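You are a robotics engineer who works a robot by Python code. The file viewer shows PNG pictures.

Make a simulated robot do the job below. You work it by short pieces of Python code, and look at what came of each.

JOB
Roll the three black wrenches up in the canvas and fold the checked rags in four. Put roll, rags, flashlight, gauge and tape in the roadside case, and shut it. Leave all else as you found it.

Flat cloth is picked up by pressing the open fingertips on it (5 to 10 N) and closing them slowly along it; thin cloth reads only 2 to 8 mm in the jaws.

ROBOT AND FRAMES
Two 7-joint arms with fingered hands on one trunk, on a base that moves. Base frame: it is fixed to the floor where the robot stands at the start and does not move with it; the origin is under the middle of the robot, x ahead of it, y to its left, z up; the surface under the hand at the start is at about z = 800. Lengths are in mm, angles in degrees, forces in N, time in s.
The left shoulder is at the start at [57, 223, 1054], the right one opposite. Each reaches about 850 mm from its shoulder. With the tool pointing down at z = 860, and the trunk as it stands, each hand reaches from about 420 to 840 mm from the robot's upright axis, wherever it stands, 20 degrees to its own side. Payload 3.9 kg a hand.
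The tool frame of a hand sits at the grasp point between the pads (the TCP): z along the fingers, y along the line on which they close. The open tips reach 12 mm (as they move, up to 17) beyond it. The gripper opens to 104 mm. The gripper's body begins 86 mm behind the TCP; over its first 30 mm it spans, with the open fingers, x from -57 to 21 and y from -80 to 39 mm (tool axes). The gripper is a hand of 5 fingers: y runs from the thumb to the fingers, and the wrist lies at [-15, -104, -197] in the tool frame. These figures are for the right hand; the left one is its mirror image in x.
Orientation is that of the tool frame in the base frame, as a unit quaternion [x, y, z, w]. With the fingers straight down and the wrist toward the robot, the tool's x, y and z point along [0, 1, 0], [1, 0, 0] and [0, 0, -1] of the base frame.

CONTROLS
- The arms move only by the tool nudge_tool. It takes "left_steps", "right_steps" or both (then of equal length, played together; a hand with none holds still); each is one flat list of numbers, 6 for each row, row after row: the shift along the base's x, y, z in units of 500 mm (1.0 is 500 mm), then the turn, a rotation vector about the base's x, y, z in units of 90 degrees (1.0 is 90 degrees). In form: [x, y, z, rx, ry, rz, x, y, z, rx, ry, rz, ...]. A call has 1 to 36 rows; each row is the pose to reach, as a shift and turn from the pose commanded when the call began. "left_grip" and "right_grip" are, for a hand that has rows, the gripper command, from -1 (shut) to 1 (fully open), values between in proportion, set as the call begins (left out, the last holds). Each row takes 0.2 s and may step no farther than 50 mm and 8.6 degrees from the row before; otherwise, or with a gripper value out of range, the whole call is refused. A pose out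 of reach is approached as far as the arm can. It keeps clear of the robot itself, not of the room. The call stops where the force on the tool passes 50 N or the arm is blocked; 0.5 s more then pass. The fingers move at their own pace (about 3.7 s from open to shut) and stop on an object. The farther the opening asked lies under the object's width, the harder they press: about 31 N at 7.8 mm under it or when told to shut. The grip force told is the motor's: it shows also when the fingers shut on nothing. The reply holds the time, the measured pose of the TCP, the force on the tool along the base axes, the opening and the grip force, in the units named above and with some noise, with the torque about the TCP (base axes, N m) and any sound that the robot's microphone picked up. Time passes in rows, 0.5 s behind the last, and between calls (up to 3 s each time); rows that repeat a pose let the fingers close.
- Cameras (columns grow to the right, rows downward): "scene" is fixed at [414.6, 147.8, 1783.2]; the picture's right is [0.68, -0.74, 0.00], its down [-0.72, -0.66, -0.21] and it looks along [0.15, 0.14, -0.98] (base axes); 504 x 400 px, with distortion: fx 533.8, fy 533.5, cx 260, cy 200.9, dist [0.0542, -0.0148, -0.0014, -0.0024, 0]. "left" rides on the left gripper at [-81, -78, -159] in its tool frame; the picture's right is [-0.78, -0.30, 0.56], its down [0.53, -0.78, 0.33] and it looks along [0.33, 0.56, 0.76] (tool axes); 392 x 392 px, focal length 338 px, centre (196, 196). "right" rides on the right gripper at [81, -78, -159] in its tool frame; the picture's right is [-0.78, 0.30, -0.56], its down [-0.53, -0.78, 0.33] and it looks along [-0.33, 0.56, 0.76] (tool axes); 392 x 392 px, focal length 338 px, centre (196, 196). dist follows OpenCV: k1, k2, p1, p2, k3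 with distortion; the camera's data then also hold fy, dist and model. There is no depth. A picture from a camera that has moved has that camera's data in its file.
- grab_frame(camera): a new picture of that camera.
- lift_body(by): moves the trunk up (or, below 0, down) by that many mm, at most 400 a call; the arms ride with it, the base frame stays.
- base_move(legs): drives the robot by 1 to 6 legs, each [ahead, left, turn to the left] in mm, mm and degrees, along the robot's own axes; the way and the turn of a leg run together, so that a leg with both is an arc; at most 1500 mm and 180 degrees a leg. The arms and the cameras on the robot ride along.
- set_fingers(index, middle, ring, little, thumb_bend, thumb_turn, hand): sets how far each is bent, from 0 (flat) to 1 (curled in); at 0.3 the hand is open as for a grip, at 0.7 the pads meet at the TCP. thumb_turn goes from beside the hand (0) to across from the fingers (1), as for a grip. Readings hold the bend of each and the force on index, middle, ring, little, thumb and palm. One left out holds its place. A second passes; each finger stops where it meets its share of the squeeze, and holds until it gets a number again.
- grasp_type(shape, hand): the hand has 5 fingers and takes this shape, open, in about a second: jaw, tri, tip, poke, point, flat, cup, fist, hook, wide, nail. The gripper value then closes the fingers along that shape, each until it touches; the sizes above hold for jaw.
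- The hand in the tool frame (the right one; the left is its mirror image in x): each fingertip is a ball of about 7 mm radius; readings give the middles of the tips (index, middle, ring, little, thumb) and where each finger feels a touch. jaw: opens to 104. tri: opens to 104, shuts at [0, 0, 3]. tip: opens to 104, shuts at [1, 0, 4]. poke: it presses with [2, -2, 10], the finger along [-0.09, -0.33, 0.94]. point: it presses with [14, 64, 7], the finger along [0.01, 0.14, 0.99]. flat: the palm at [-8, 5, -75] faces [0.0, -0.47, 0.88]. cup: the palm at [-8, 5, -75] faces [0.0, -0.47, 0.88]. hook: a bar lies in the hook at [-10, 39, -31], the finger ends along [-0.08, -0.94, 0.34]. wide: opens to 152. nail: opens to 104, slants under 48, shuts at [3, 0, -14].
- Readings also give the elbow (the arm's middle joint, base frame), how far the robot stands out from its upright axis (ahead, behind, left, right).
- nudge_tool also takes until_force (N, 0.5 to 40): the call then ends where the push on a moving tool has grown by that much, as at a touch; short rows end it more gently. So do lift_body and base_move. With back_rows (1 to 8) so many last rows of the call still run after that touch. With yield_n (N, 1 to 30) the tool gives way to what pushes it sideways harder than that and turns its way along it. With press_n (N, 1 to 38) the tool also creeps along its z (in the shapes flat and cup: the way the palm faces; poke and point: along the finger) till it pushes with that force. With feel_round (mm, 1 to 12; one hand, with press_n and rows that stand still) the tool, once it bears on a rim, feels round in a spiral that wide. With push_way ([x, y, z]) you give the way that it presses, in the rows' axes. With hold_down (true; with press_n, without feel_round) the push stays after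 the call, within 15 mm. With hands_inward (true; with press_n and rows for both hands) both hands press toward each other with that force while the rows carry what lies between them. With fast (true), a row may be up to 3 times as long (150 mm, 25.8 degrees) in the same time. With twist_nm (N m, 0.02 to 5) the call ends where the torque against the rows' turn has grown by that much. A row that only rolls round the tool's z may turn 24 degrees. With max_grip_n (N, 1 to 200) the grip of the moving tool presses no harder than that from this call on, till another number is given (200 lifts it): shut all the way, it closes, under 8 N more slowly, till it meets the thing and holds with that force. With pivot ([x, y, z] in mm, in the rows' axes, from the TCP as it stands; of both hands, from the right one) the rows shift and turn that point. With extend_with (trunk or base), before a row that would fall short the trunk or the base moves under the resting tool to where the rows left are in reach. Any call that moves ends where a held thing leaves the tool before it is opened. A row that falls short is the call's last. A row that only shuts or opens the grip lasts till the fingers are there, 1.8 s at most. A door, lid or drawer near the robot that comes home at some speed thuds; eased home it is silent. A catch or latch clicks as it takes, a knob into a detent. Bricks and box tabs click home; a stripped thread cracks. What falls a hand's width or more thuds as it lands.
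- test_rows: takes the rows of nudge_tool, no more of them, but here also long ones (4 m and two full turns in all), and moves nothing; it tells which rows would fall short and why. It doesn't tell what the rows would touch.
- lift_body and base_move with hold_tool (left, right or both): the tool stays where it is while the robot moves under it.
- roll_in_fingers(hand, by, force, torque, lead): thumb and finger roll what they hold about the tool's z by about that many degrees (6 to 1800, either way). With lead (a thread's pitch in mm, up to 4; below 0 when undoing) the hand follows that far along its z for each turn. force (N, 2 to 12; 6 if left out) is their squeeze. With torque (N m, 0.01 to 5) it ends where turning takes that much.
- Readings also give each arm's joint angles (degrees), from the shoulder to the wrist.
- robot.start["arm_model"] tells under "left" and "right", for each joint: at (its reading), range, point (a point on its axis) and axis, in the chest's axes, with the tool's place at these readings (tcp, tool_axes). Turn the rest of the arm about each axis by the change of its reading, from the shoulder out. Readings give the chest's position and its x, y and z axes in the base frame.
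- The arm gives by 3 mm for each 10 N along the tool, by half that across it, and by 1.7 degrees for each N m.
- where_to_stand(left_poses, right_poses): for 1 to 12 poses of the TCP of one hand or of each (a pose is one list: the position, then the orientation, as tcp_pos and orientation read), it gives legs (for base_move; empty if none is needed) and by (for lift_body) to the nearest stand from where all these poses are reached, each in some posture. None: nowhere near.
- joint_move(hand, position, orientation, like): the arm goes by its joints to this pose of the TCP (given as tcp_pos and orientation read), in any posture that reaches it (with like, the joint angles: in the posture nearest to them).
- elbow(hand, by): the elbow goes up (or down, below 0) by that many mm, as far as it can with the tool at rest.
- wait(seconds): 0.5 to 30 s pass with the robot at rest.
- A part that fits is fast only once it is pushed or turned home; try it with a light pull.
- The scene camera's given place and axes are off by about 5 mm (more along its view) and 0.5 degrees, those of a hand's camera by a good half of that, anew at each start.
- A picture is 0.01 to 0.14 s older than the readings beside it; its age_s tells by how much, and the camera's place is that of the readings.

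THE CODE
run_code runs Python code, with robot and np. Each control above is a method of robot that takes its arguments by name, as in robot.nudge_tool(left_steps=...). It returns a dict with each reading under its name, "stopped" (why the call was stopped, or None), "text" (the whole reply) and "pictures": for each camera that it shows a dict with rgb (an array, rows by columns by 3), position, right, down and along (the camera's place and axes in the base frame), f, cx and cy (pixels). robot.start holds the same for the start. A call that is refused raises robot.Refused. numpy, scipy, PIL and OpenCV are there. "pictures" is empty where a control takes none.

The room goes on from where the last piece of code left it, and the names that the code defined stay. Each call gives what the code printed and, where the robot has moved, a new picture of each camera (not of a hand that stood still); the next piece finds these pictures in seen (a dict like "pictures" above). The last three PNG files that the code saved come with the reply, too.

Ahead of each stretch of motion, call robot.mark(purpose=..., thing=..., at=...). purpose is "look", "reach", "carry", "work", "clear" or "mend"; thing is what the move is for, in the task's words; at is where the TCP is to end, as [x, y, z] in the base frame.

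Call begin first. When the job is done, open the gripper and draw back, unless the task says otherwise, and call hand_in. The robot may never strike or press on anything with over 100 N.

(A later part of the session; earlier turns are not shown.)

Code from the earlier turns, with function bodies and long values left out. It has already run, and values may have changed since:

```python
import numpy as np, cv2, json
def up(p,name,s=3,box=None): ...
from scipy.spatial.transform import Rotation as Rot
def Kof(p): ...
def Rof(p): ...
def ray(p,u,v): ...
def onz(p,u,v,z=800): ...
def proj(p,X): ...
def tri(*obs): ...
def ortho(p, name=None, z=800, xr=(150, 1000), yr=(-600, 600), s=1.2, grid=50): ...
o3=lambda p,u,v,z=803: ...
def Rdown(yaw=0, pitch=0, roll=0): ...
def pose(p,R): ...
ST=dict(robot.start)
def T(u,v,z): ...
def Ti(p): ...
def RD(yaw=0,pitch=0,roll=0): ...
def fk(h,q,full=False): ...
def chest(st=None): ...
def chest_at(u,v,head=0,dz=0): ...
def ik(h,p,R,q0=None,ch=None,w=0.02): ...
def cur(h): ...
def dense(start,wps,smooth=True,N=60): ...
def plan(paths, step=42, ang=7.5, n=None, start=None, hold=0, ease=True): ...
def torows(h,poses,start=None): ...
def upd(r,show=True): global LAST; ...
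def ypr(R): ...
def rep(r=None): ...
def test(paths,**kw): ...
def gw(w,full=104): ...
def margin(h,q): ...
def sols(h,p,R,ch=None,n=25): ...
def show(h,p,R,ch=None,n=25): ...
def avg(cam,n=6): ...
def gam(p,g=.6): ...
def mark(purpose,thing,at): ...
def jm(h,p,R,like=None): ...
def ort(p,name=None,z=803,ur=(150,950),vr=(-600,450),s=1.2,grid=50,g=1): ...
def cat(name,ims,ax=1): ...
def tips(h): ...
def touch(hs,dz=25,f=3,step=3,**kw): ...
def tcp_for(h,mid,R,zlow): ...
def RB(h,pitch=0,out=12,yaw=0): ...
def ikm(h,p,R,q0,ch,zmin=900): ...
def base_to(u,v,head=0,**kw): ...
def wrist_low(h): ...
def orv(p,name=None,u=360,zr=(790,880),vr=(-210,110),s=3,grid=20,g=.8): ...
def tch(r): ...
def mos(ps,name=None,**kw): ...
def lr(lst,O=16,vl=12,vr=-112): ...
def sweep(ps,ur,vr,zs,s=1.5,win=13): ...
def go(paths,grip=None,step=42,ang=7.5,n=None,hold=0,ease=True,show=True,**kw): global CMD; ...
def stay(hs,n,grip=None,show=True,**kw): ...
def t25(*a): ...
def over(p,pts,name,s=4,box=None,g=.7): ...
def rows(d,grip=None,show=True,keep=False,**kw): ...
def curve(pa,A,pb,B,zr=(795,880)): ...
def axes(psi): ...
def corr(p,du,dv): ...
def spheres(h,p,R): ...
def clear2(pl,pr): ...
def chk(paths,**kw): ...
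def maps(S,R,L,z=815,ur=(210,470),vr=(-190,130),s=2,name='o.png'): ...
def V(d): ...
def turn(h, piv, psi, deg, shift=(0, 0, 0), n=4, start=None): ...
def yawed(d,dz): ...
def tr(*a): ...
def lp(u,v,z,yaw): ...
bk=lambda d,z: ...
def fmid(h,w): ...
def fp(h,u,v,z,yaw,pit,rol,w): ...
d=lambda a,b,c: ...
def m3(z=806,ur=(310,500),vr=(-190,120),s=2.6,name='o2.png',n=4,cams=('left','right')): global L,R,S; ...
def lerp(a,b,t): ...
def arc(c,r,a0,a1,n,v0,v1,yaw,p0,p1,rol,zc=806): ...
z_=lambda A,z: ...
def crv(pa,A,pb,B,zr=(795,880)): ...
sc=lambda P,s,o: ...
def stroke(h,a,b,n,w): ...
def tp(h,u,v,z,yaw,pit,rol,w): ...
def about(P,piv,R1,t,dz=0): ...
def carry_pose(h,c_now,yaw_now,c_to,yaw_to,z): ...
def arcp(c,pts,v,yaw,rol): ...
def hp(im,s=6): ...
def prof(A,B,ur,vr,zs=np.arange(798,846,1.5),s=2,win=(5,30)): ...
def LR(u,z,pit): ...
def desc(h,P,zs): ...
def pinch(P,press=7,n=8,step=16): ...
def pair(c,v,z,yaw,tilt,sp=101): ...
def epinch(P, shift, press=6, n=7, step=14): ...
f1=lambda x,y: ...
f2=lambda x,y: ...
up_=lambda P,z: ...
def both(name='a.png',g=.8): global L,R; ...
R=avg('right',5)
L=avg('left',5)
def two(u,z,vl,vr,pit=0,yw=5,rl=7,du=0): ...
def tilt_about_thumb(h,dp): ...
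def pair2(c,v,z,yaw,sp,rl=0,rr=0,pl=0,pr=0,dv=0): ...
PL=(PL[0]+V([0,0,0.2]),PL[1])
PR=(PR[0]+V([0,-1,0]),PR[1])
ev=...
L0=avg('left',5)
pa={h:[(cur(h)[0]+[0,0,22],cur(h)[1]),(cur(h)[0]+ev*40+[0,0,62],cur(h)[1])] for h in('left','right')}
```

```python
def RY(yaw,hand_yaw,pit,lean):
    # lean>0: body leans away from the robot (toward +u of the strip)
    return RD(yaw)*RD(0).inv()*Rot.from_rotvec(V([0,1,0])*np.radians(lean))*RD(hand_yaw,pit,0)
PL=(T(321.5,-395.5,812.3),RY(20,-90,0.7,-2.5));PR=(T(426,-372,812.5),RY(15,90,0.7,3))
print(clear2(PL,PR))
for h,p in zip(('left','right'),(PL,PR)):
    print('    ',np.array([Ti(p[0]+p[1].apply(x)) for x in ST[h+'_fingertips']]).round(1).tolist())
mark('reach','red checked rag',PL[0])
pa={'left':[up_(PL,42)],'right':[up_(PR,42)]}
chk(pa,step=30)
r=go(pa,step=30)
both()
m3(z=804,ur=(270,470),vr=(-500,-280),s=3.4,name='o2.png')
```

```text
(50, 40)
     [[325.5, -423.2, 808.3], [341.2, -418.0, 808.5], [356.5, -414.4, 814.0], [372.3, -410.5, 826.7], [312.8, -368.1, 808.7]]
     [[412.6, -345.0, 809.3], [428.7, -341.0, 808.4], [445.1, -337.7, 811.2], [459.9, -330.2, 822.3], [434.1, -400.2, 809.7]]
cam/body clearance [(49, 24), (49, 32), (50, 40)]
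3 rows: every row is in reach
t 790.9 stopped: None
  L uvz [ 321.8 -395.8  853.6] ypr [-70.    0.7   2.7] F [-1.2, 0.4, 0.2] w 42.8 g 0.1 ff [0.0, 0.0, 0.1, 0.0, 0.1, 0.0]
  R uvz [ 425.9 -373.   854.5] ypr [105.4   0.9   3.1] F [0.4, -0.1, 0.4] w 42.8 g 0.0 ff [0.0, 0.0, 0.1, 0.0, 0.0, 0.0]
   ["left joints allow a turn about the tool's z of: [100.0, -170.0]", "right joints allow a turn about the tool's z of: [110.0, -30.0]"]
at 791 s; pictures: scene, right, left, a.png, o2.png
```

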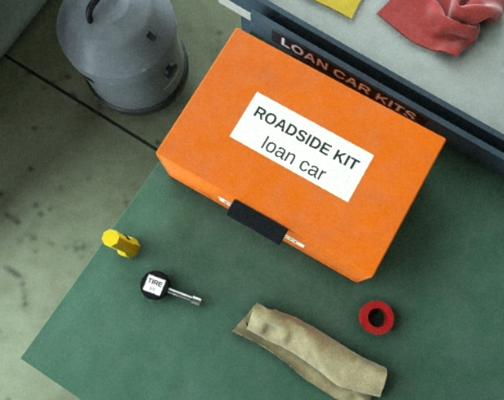

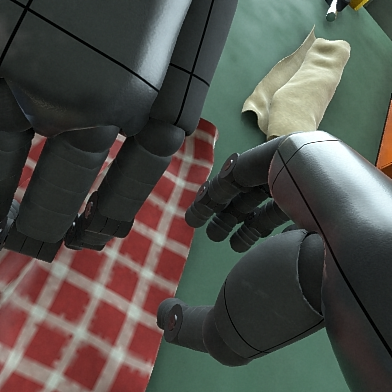

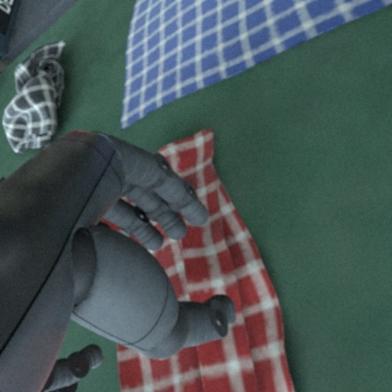

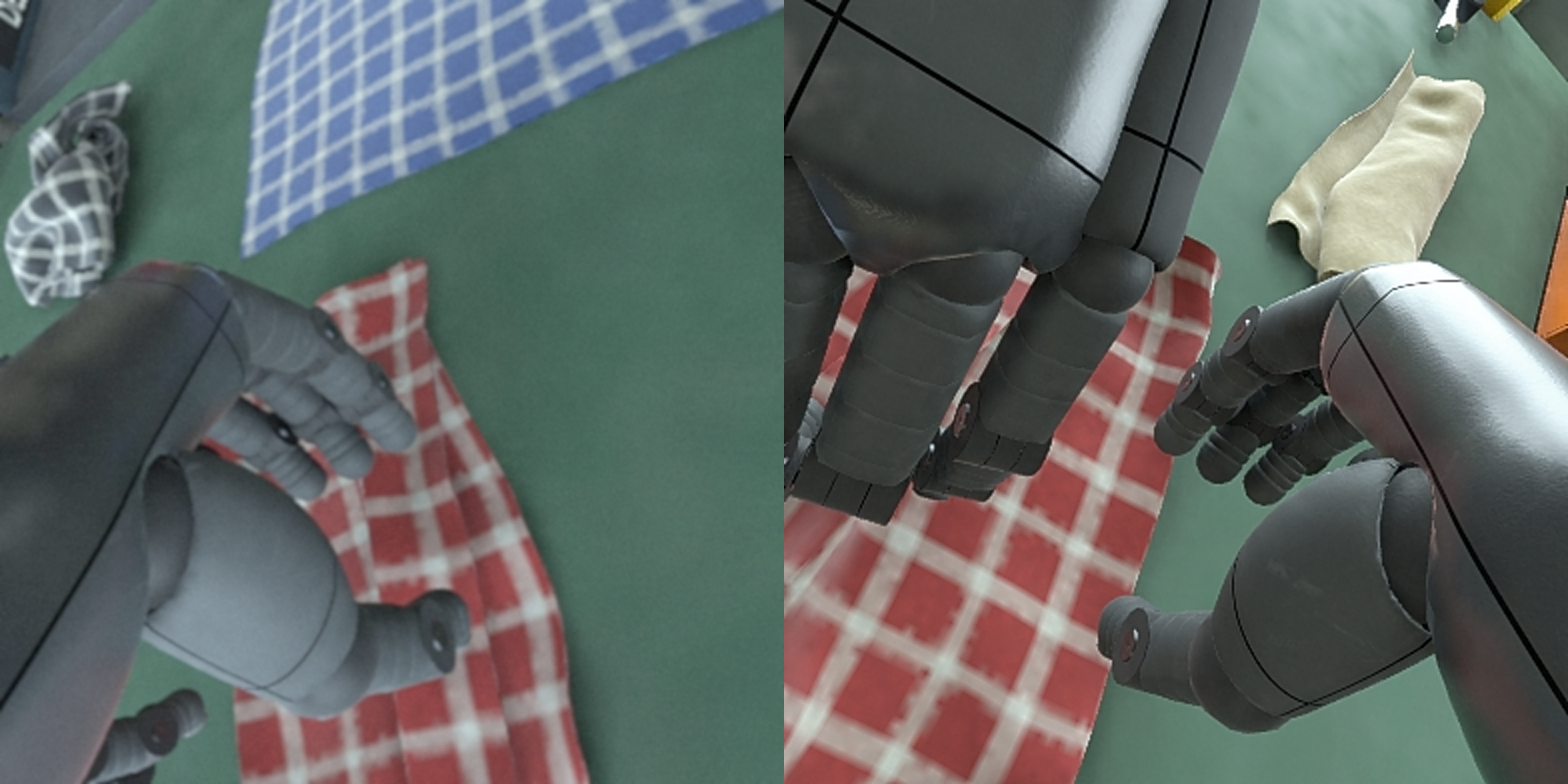

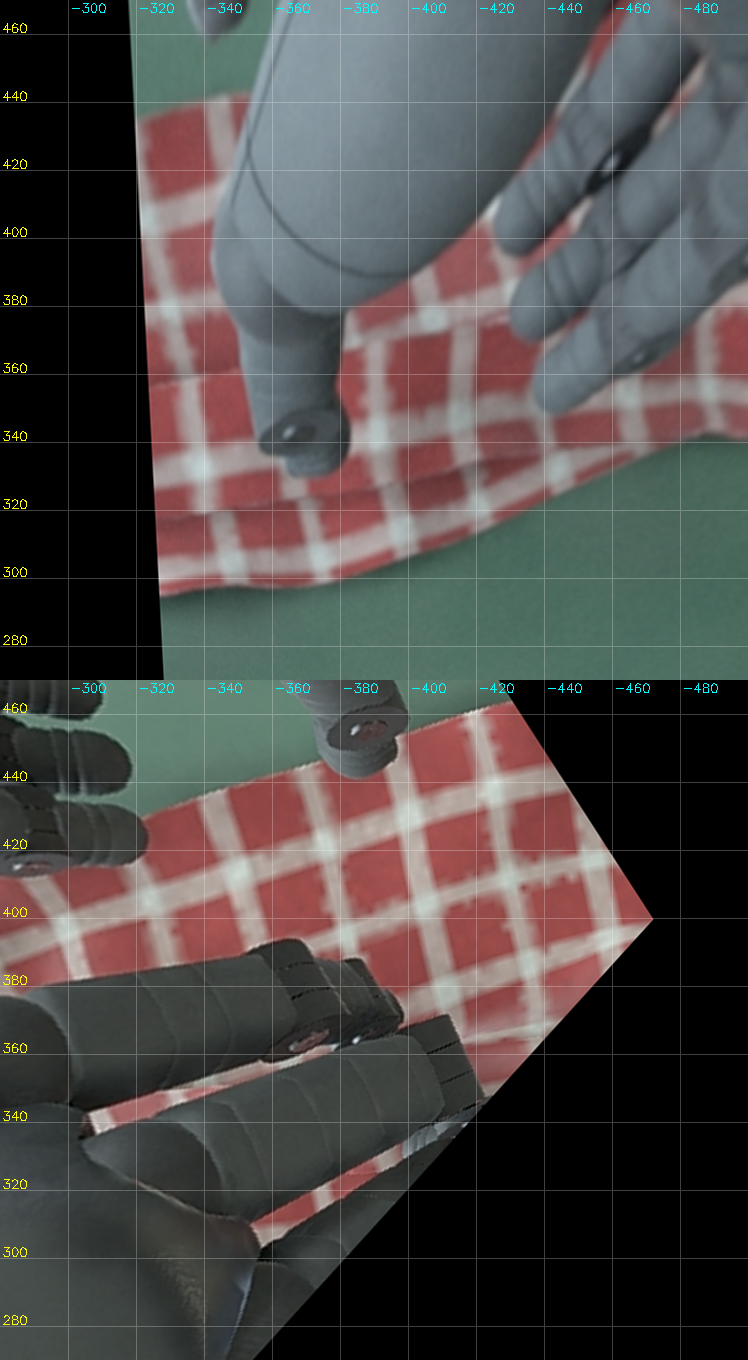

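```python
PL=(T(320.5,-396.5,812.6),RY(19,-90,-0.6,-2.5));PR=(T(429,-374,812.5),RY(15,90,0.3,3))
r=pinch({'left':PL,'right':PR},press=8)
both('b.png')
mark('work','red checked rag',cur('left')[0]+[0,0,45])
pa={h:[(cur(h)[0]+[0,0,45],cur(h)[1])] for h in('left','right')}
r=go(pa,step=16)
both()
```

```text
left [[324.0, -425.5, 808.6], [339.8, -420.7, 808.8], [312.6, -370.2, 809.8]]
right [[416.0, -347.4, 809.3], [432.8, -344.1, 808.2], [437.3, -402.7, 810.3]]
t 797.5 stopped: None
  L uvz [ 320.7 -397.1  811.4] ypr [-71.2  -0.4   2.5] F [-1.0, 0.6, 8.2] w 0.0 g 30.1 ff [0.0, 0.0, 0.0, 0.0, 0.0, 0.1]
  R uvz [ 429.5 -373.9  813.4] ypr [104.7   0.3   2.8] F [-0.7, -1.2, 8.1] w 0.0 g 30.9 ff [0.0, 0.1, 0.0, 0.0, 0.1, 0.1]
   ["left joints allow a turn about the tool's z of: [100.0, -150.0]", "right joints allow a turn about the tool's z of: [100.0, -30.0]"]
t 799.3 stopped: None
  L uvz [ 320.3 -396.1  852.4] ypr [-71.2  -0.6   2.2] F [-1.4, 0.5, 0.2] w 0.0 g 31.2 ff [0.1, 0.0, 0.0, 0.1, 0.1, 0.0]
  R uvz [ 429.2 -373.3  853.5] ypr [104.7   0.2   2.9] F [0.3, -0.3, 0.3] w 0.0 g 31.3 ff [0.1, 0.1, 0.0, 0.0, 0.1, 0.1]
   ["left joints allow a turn about the tool's z of: [100.0, -160.0]", "right joints allow a turn about the tool's z of: [100.0, -30.0]"]
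at 801 s; pictures: scene, right, left, b.png, a.png
```

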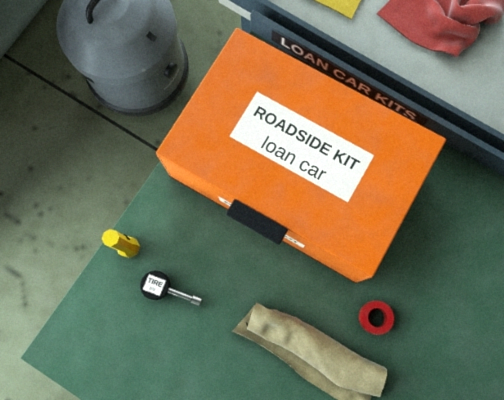

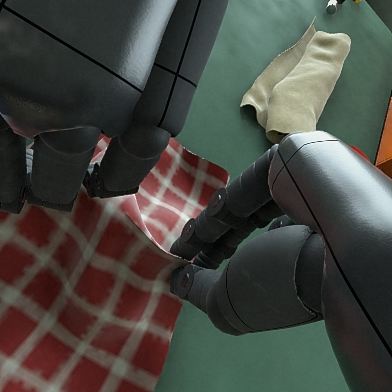

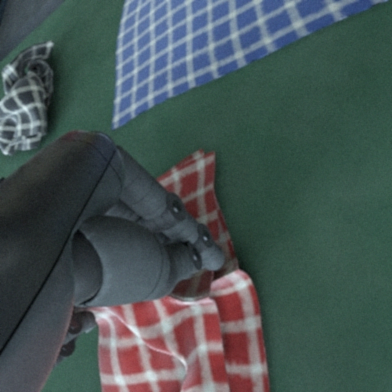

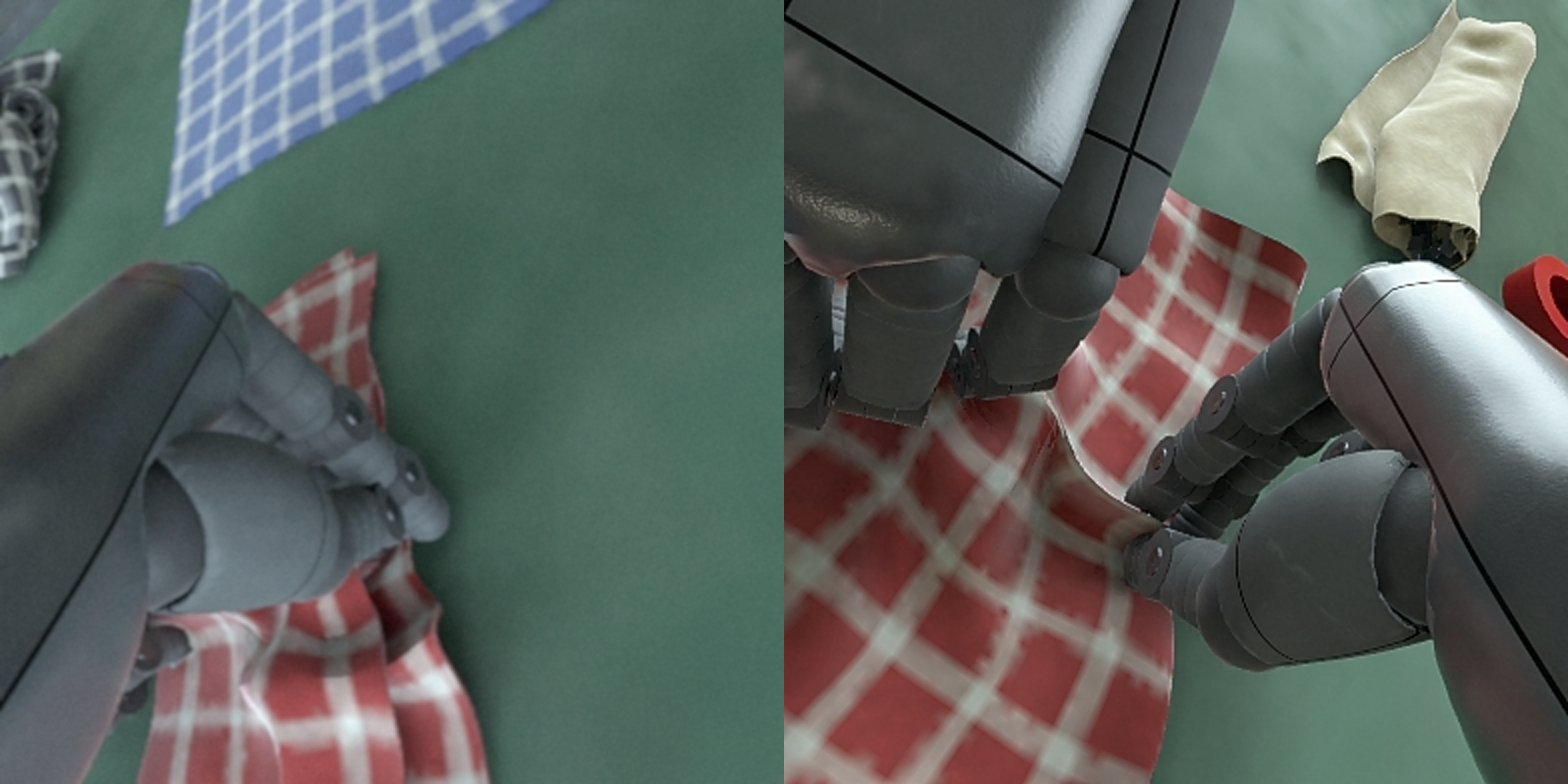

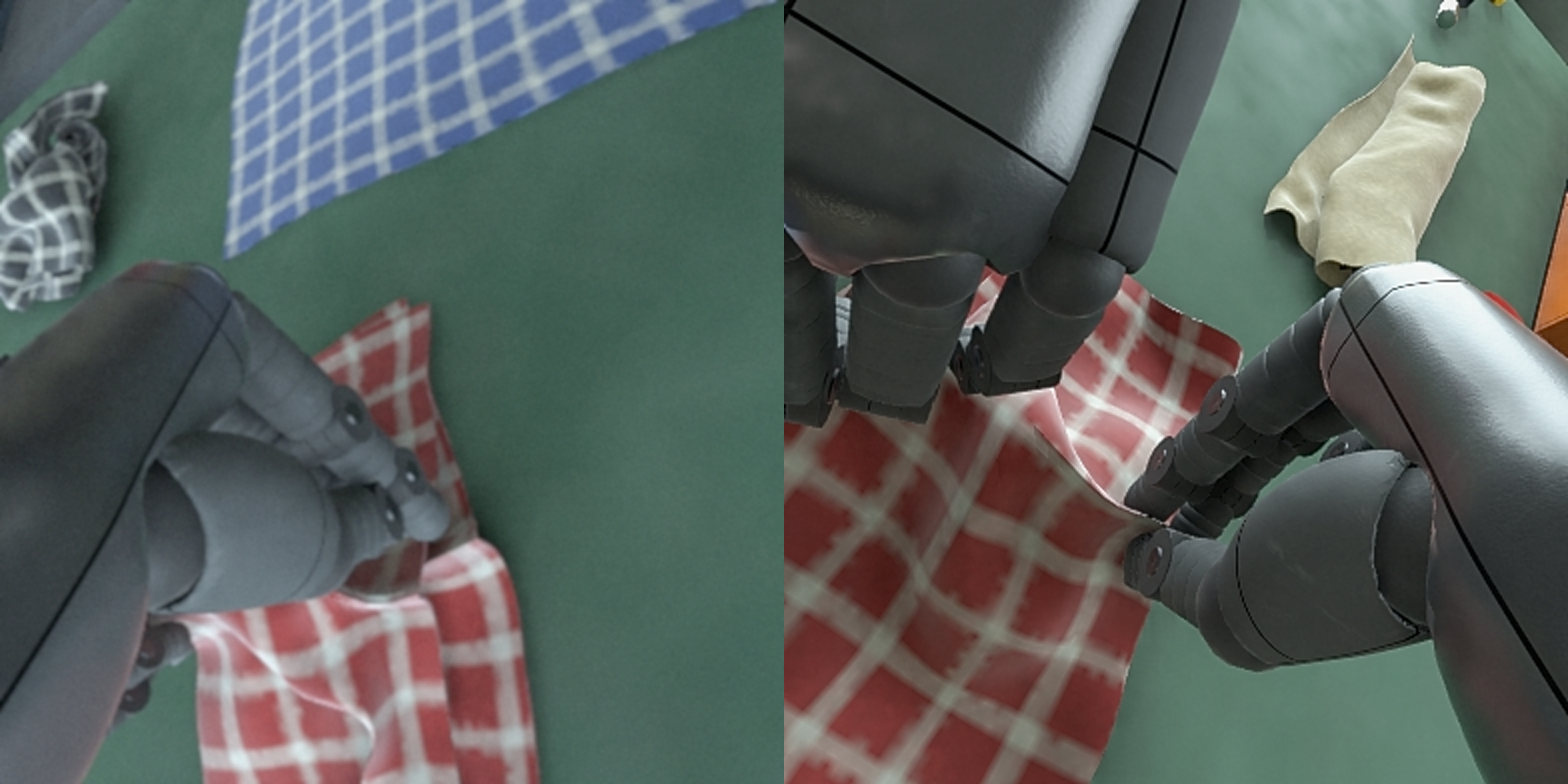

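```python
print(ST['left_fingertips'],ST['left_bend']);print(ST['right_fingertips'],ST['right_bend'])
L1=avg('left',6);R1=avg('right',6)
up(gam(L1,.8),'l.png',4,(80,130,300,392));up(gam(R1,.8),'r.png',4,(0,130,260,392))
for z in (804,815,830):
    print(z,[Ti(onz(L1,x,y,z)).round().tolist() for x,y in [(240,270),(250,280),(260,315),(268,390),(215,152),(232,240),(212,298)]])
```

```text
[[-6.2, -2.2, 3.0], [13.6, 3.2, 2.5], [29.2, -1.3, -0.3], [42.6, 2.6, -11.6], [3.2, 4.2, 1.6]] [0.72, 0.71, 0.72, 0.72, 0.7, 1.0]
[[6.2, 3.5, 3.6], [-9.7, 3.0, 4.9], [-26.9, 0.0, 0.9], [-43.1, 2.7, -12.5], [-0.3, -9.4, 2.5]] [0.7, 0.71, 0.72, 0.72, 0.69, 1.0]
804 [[320.0, -396.0, 804.0], [314.0, -389.0, 804.0], [309.0, -367.0, 804.0], [310.0, -326.0, 804.0], [333.0, -494.0, 804.0], [324.0, -418.0, 804.0], [344.0, -381.0, 804.0]]
815 [[315.0, -394.0, 815.0], [308.0, -387.0, 815.0], [304.0, -366.0, 815.0], [304.0, -327.0, 815.0], [327.0, -486.0, 815.0], [318.0, -415.0, 815.0], [337.0, -379.0, 815.0]]
830 [[307.0, -391.0, 830.0], [301.0, -384.0, 830.0], [297.0, -365.0, 830.0], [297.0, -329.0, 830.0], [318.0, -476.0, 830.0], [310.0, -410.0, 830.0], [327.0, -377.0, 830.0]]
at 806 s; pictures: l.png, r.png
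```

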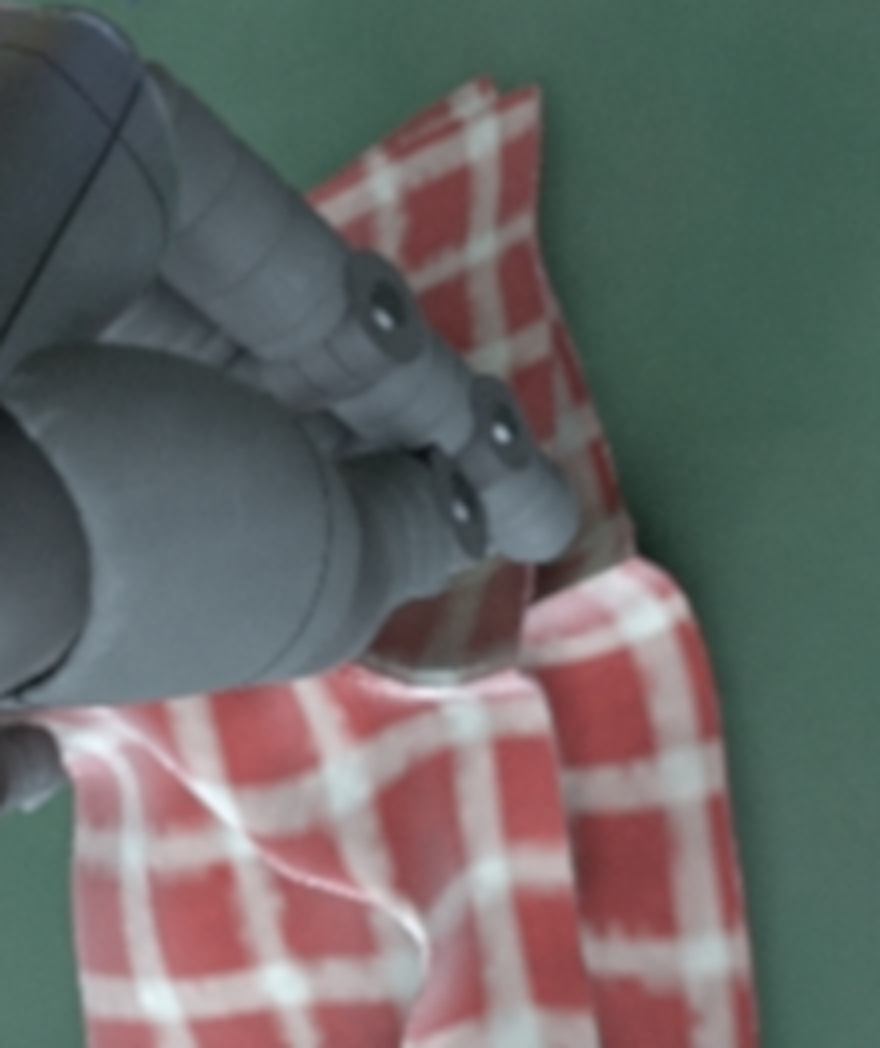

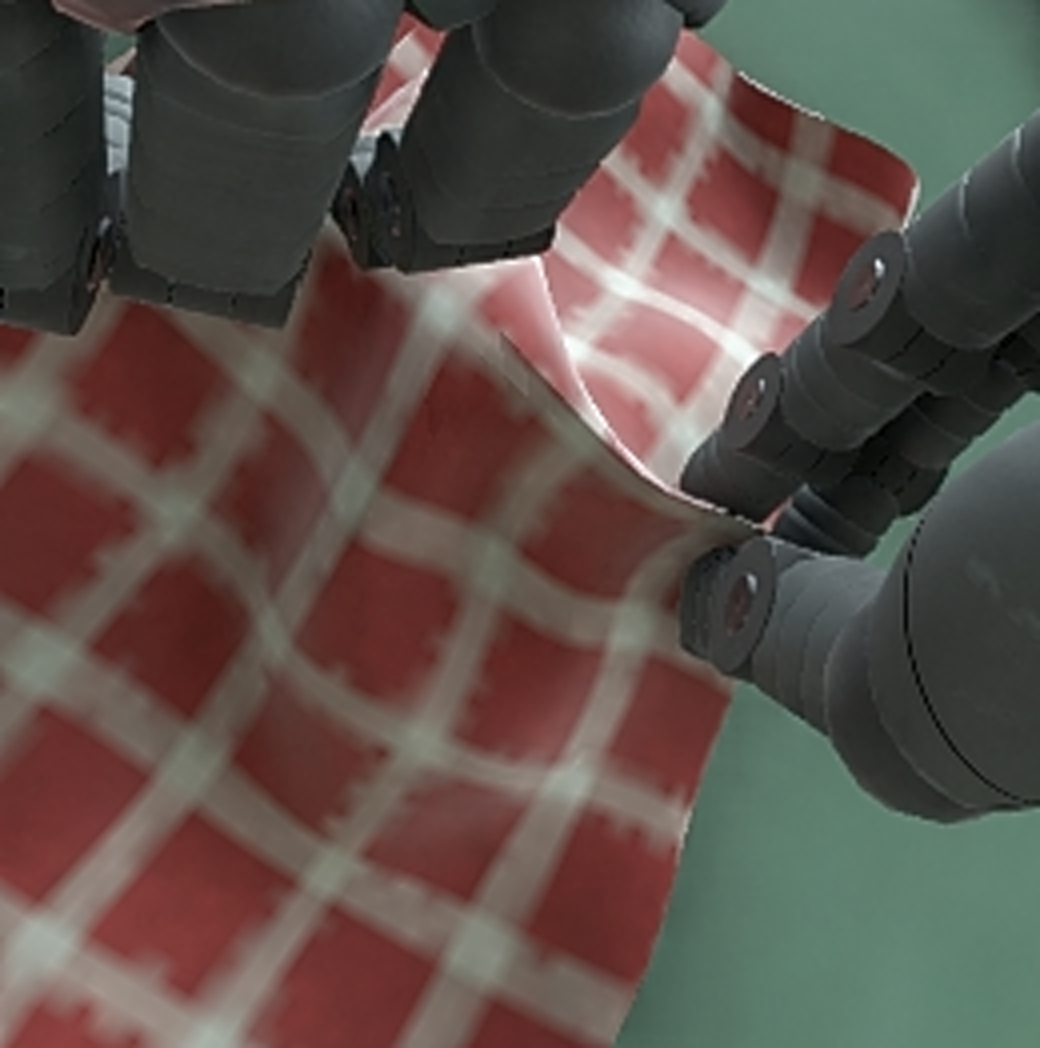

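```python
PL=(T(340,-380,813.3),RY(14,-90,-0.3,-1.5))
print(clear2(PL,cur('right')))
mark('mend','red checked rag',PL[0])
r=go({'left':[up_(PL,42)]},grip={'left':gw(46)},n=7,show=False)
print(ST['left_width'],ST['left_fingertips'])
both('b.png')
r=go({'left':[up_(PL,8)]},step=14)
both()
```

```text
(79, 20)
46.2 [[-6.7, 30.3, 3.7], [10.5, 29.8, 3.7], [27.6, 29.1, -0.7], [42.1, 33.4, -12.3], [-0.6, -31.1, 3.5]]
t 808.8 stopped: None
  L uvz [ 340.6 -379.9  821.8] ypr [-76.1  -0.1   1.8] F [-1.6, 0.3, 0.3] w 46.2 g 0.0 ff [0.0, 0.0, 0.0, 0.1, 0.1, 0.0]
  R uvz [ 429.1 -372.9  853.3] ypr [104.7   0.2   3. ] F [0.3, -0.4, 0.3] w 0.0 g 30.8 ff [0.0, 0.0, 0.0, 0.0, 0.1, 0.0]
   ["left joints allow a turn about the tool's z of: [70.0, -170.0]"]
at 809 s; pictures: scene, left, b.png, a.png
```

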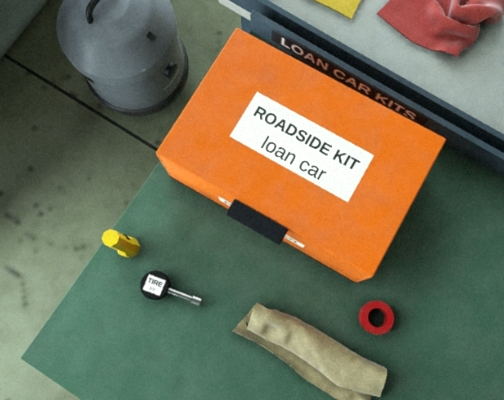

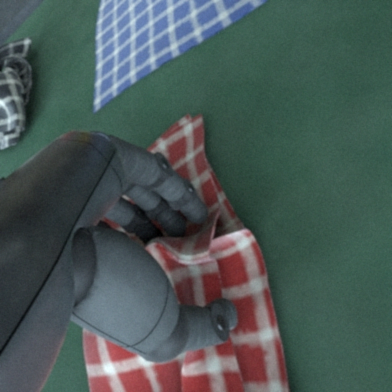

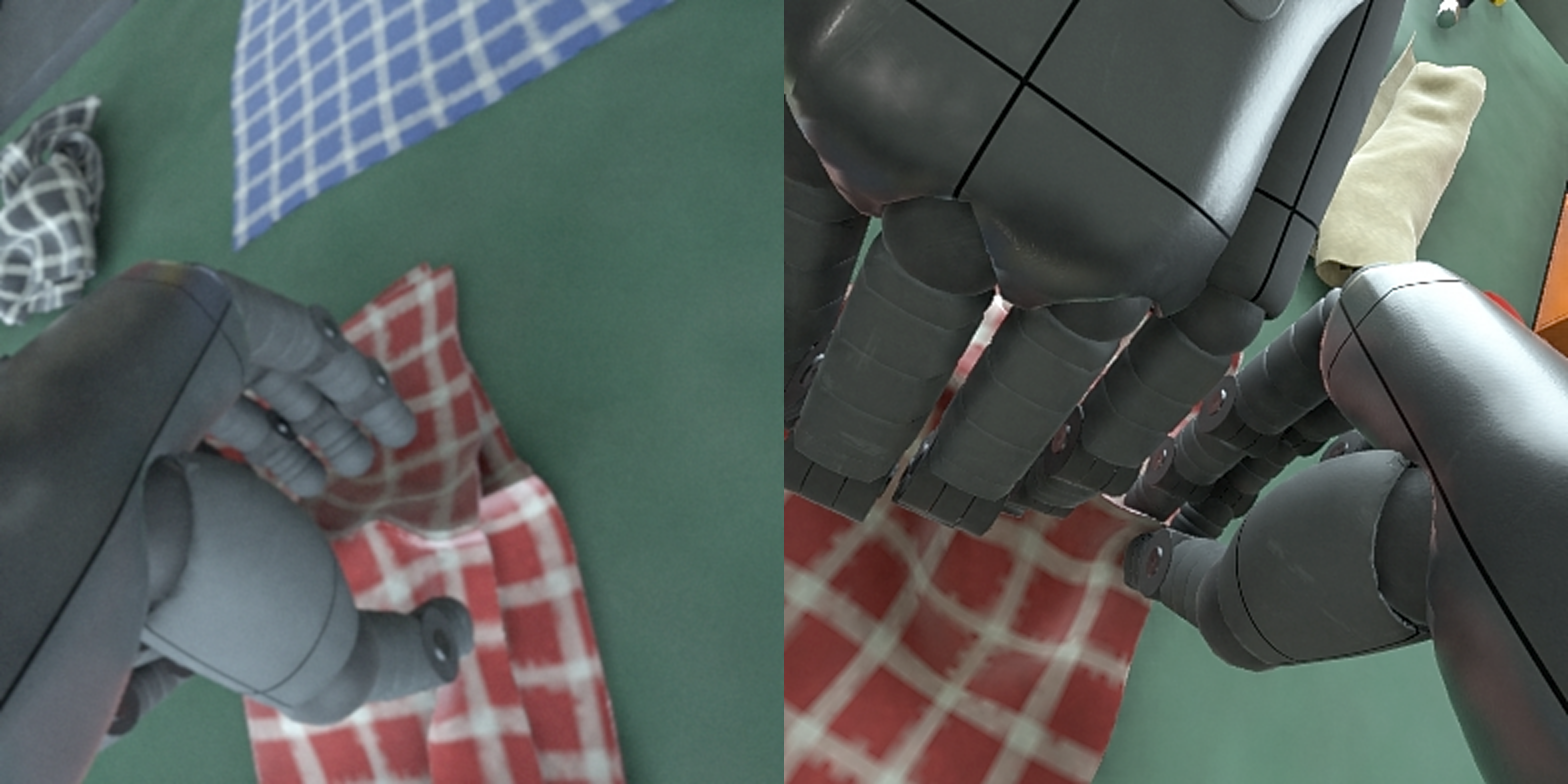

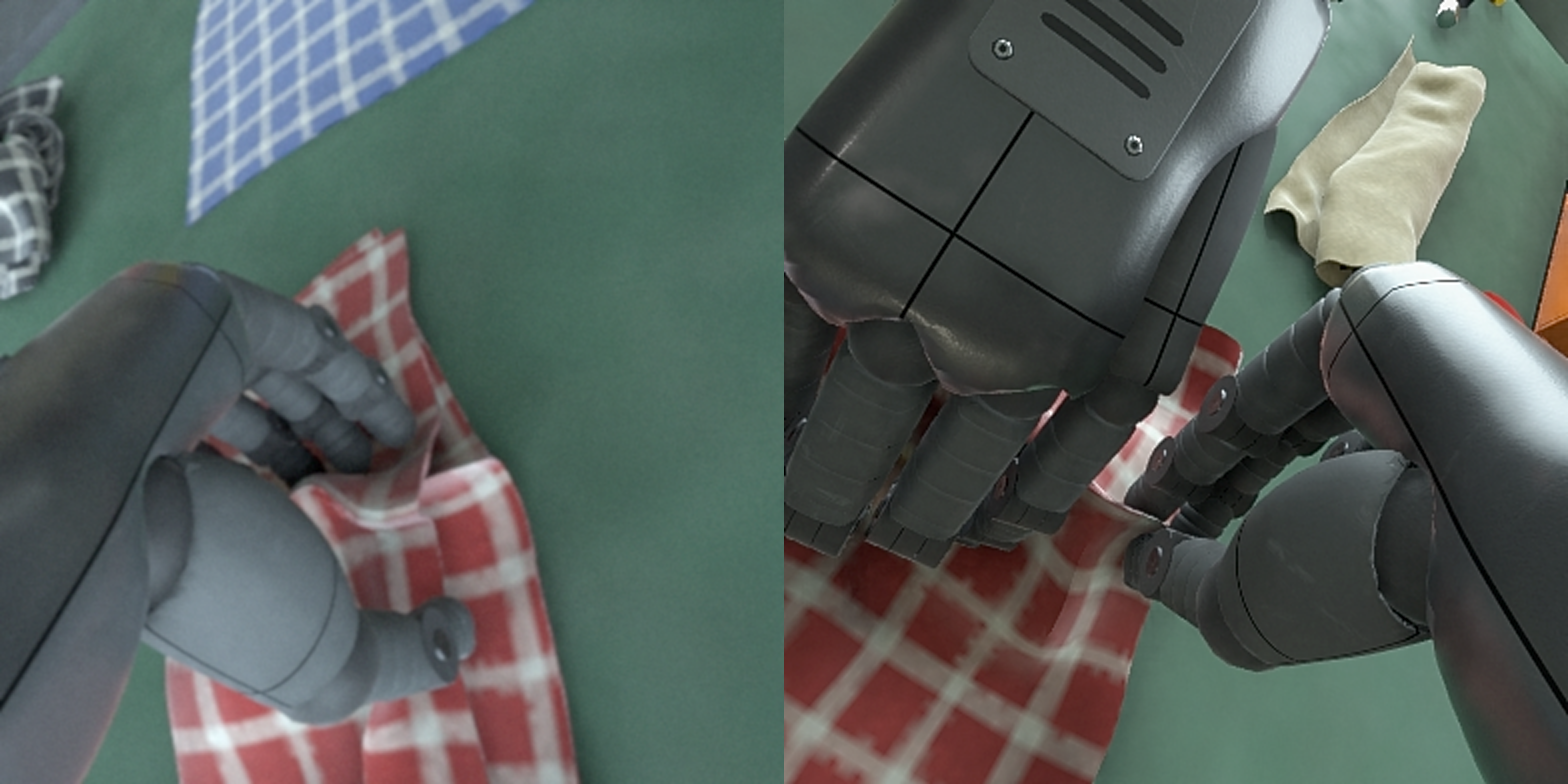

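```python
PL=(T(341,-382,813.5),RY(14,-90,0.3,-1.5))
r=pinch({'left':PL},press=5,n=8)
print(ST['left_fingertips'])
both('b.png')
r=go({'left':[(cur('left')[0]+[0,0,48],cur('left')[1])],'right':[(cur('right')[0]+[0,0,8],cur('right')[1])]},step=16)
both()
```

```text
left [[340.7, -412.8, 809.4], [357.5, -408.8, 810.4], [332.0, -352.3, 810.0]]
t 814.2 stopped: None
  L uvz [ 341.7 -383.3  815.6] ypr [-76.2   0.3   1.3] F [1.2, -1.2, 4.9] w 0.0 g 31.3 ff [0.0, 0.0, 0.0, 0.1, 0.0, 0.0]
  R uvz [ 428.6 -372.9  852.9] ypr [104.7   0.3   2.9] F [-1.8, 0.4, -0.8] w 0.0 g 30.5 ff [0.0, 0.0, 0.0, 0.0, 0.1, 0.0]
   ["left joints allow a turn about the tool's z of: [60.0, -170.0]"]
[[-6.6, 3.1, 5.2], [8.0, 2.8, 3.3], [27.5, -1.1, -0.6], [41.7, 2.4, -12.0], [-1.0, -11.5, 3.9]]
t 815.6 stopped: None
  L uvz [ 340.9 -382.1  861.1] ypr [-76.2   0.1   1.1] F [0.4, -0.3, -0.8] w 0.0 g 31.3 ff [0.0, 0.0, 0.0, 0.0, 0.0, 0.1]
  R uvz [ 428.8 -373.2  861.7] ypr [104.7   0.3   3. ] F [-1.3, 0.4, 1.3] w 0.0 g 30.6 ff [0.1, 0.0, 0.1, 0.0, 0.0, 0.1]
   ["left joints allow a turn about the tool's z of: [90.0, -170.0]", "right joints allow a turn about the tool's z of: [110.0, -30.0]"]
at 816 s; pictures: scene, right, left, b.png, a.png
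```

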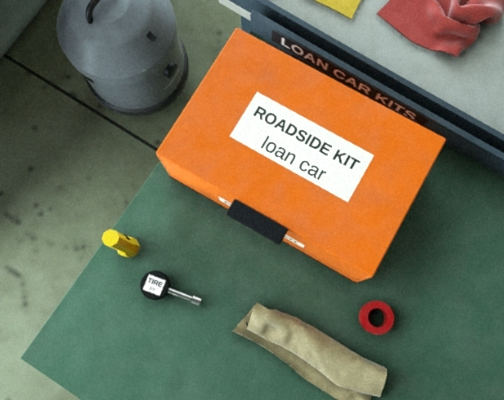

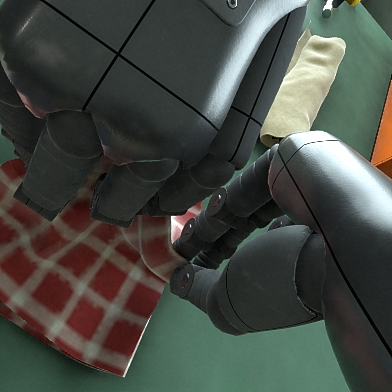

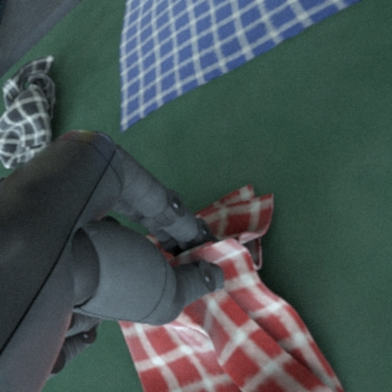

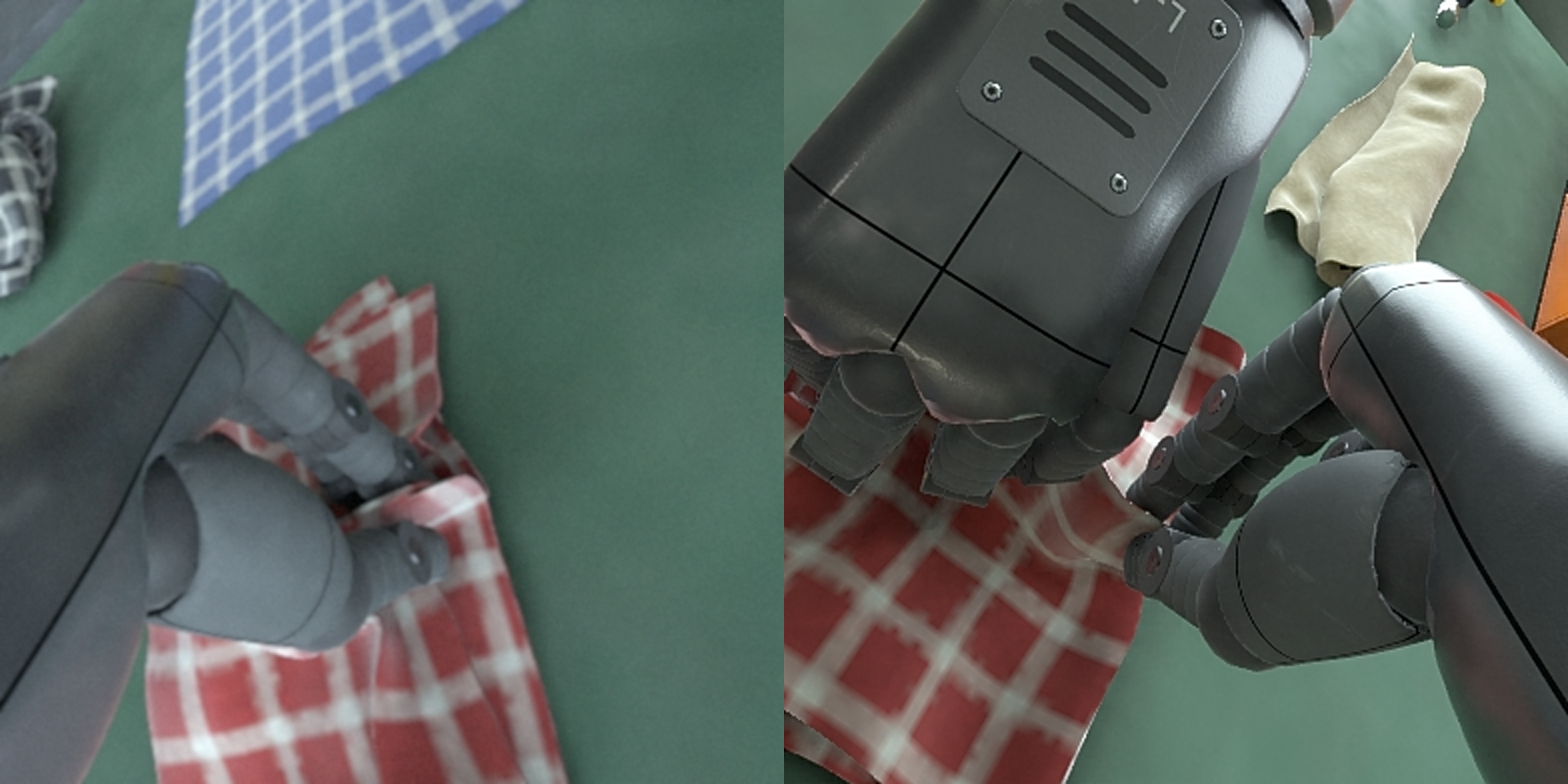

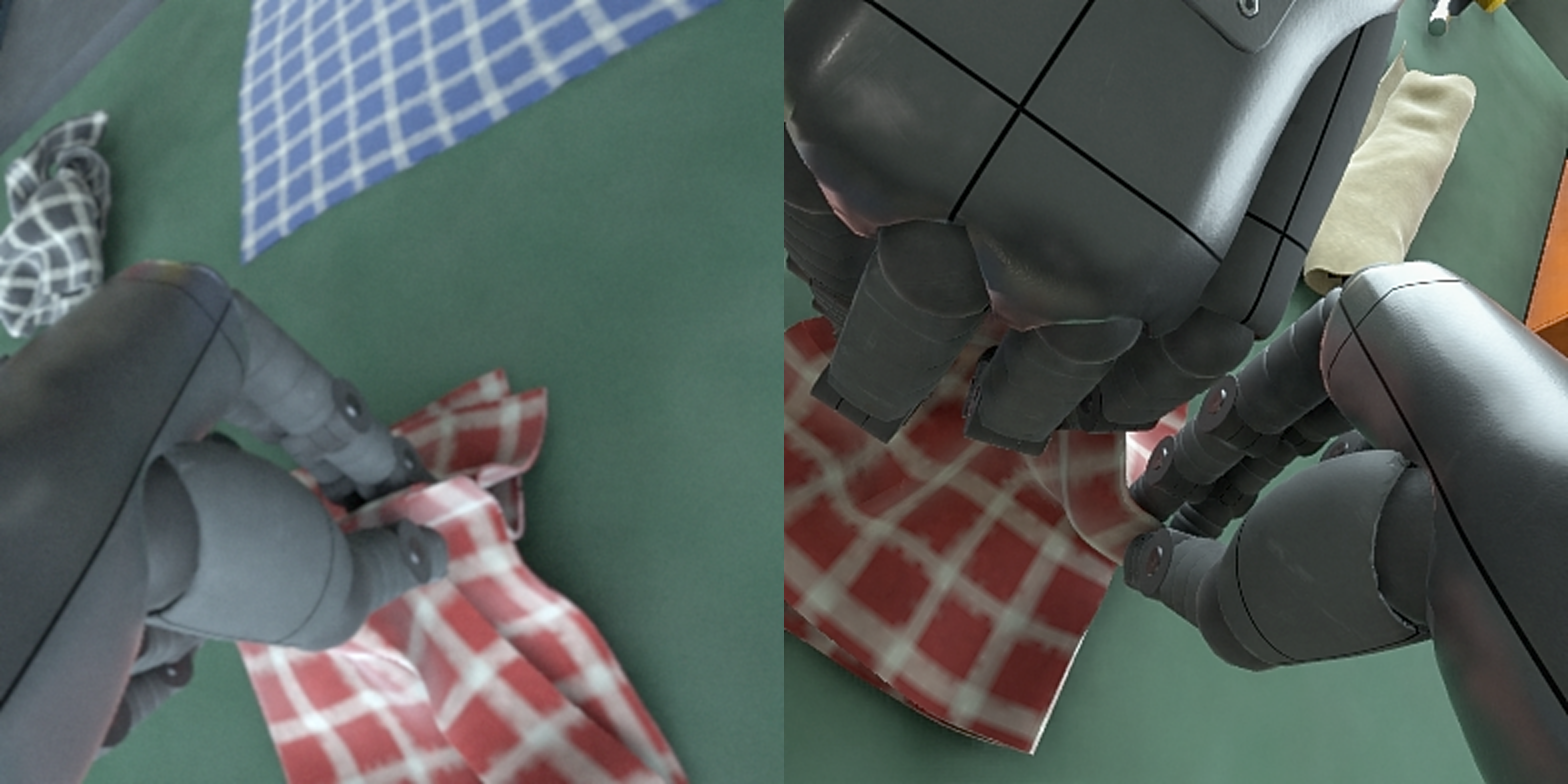

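```python
PL=(T(348,-357,935),RY(14,-90,0,-2));PR=(T(431,-346,935),RY(14,90,0,4))
print(clear2(PL,PR))
mark('work','red checked rag',PL[0])
pa={'left':[(T(345,-379,880),RY(14,-90,0,-2)),PL],'right':[(T(429,-369,880),RY(14,90,0,4)),PR]}
chk(pa,step=22)
r=go(pa,step=22)
both()
up(gam(L,.8),'l.png',4,(130,170,330,392));up(gam(R,.8),'r.png',4,(0,170,260,392))
```

```text
(51, 18)
cam/body clearance [(52, 19), (51, 19), (51, 18), (51, 18), (51, 18)]
5 rows: every row is in reach
t 817.6 stopped: None
  L uvz [ 347.5 -356.3  934.9] ypr [-76.1   0.2   2.2] F [-0.6, -0.1, -0.5] w 0.0 g 31.1 ff [0.0, 0.1, 0.1, 0.1, 0.0, 0.0]
  R uvz [ 431.1 -346.6  934.9] ypr [103.8   0.    3.9] F [-0.3, -0.1, 0.8] w 0.0 g 29.9 ff [0.1, 0.0, 0.0, 0.1, 0.0, 0.0]
   ["left joints allow a turn about the tool's z of: [90.0, -180.0]", "right joints allow a turn about the tool's z of: [100.0, -20.0]"]
at 818 s; pictures: scene, right, left, a.png, l.png, r.png
```

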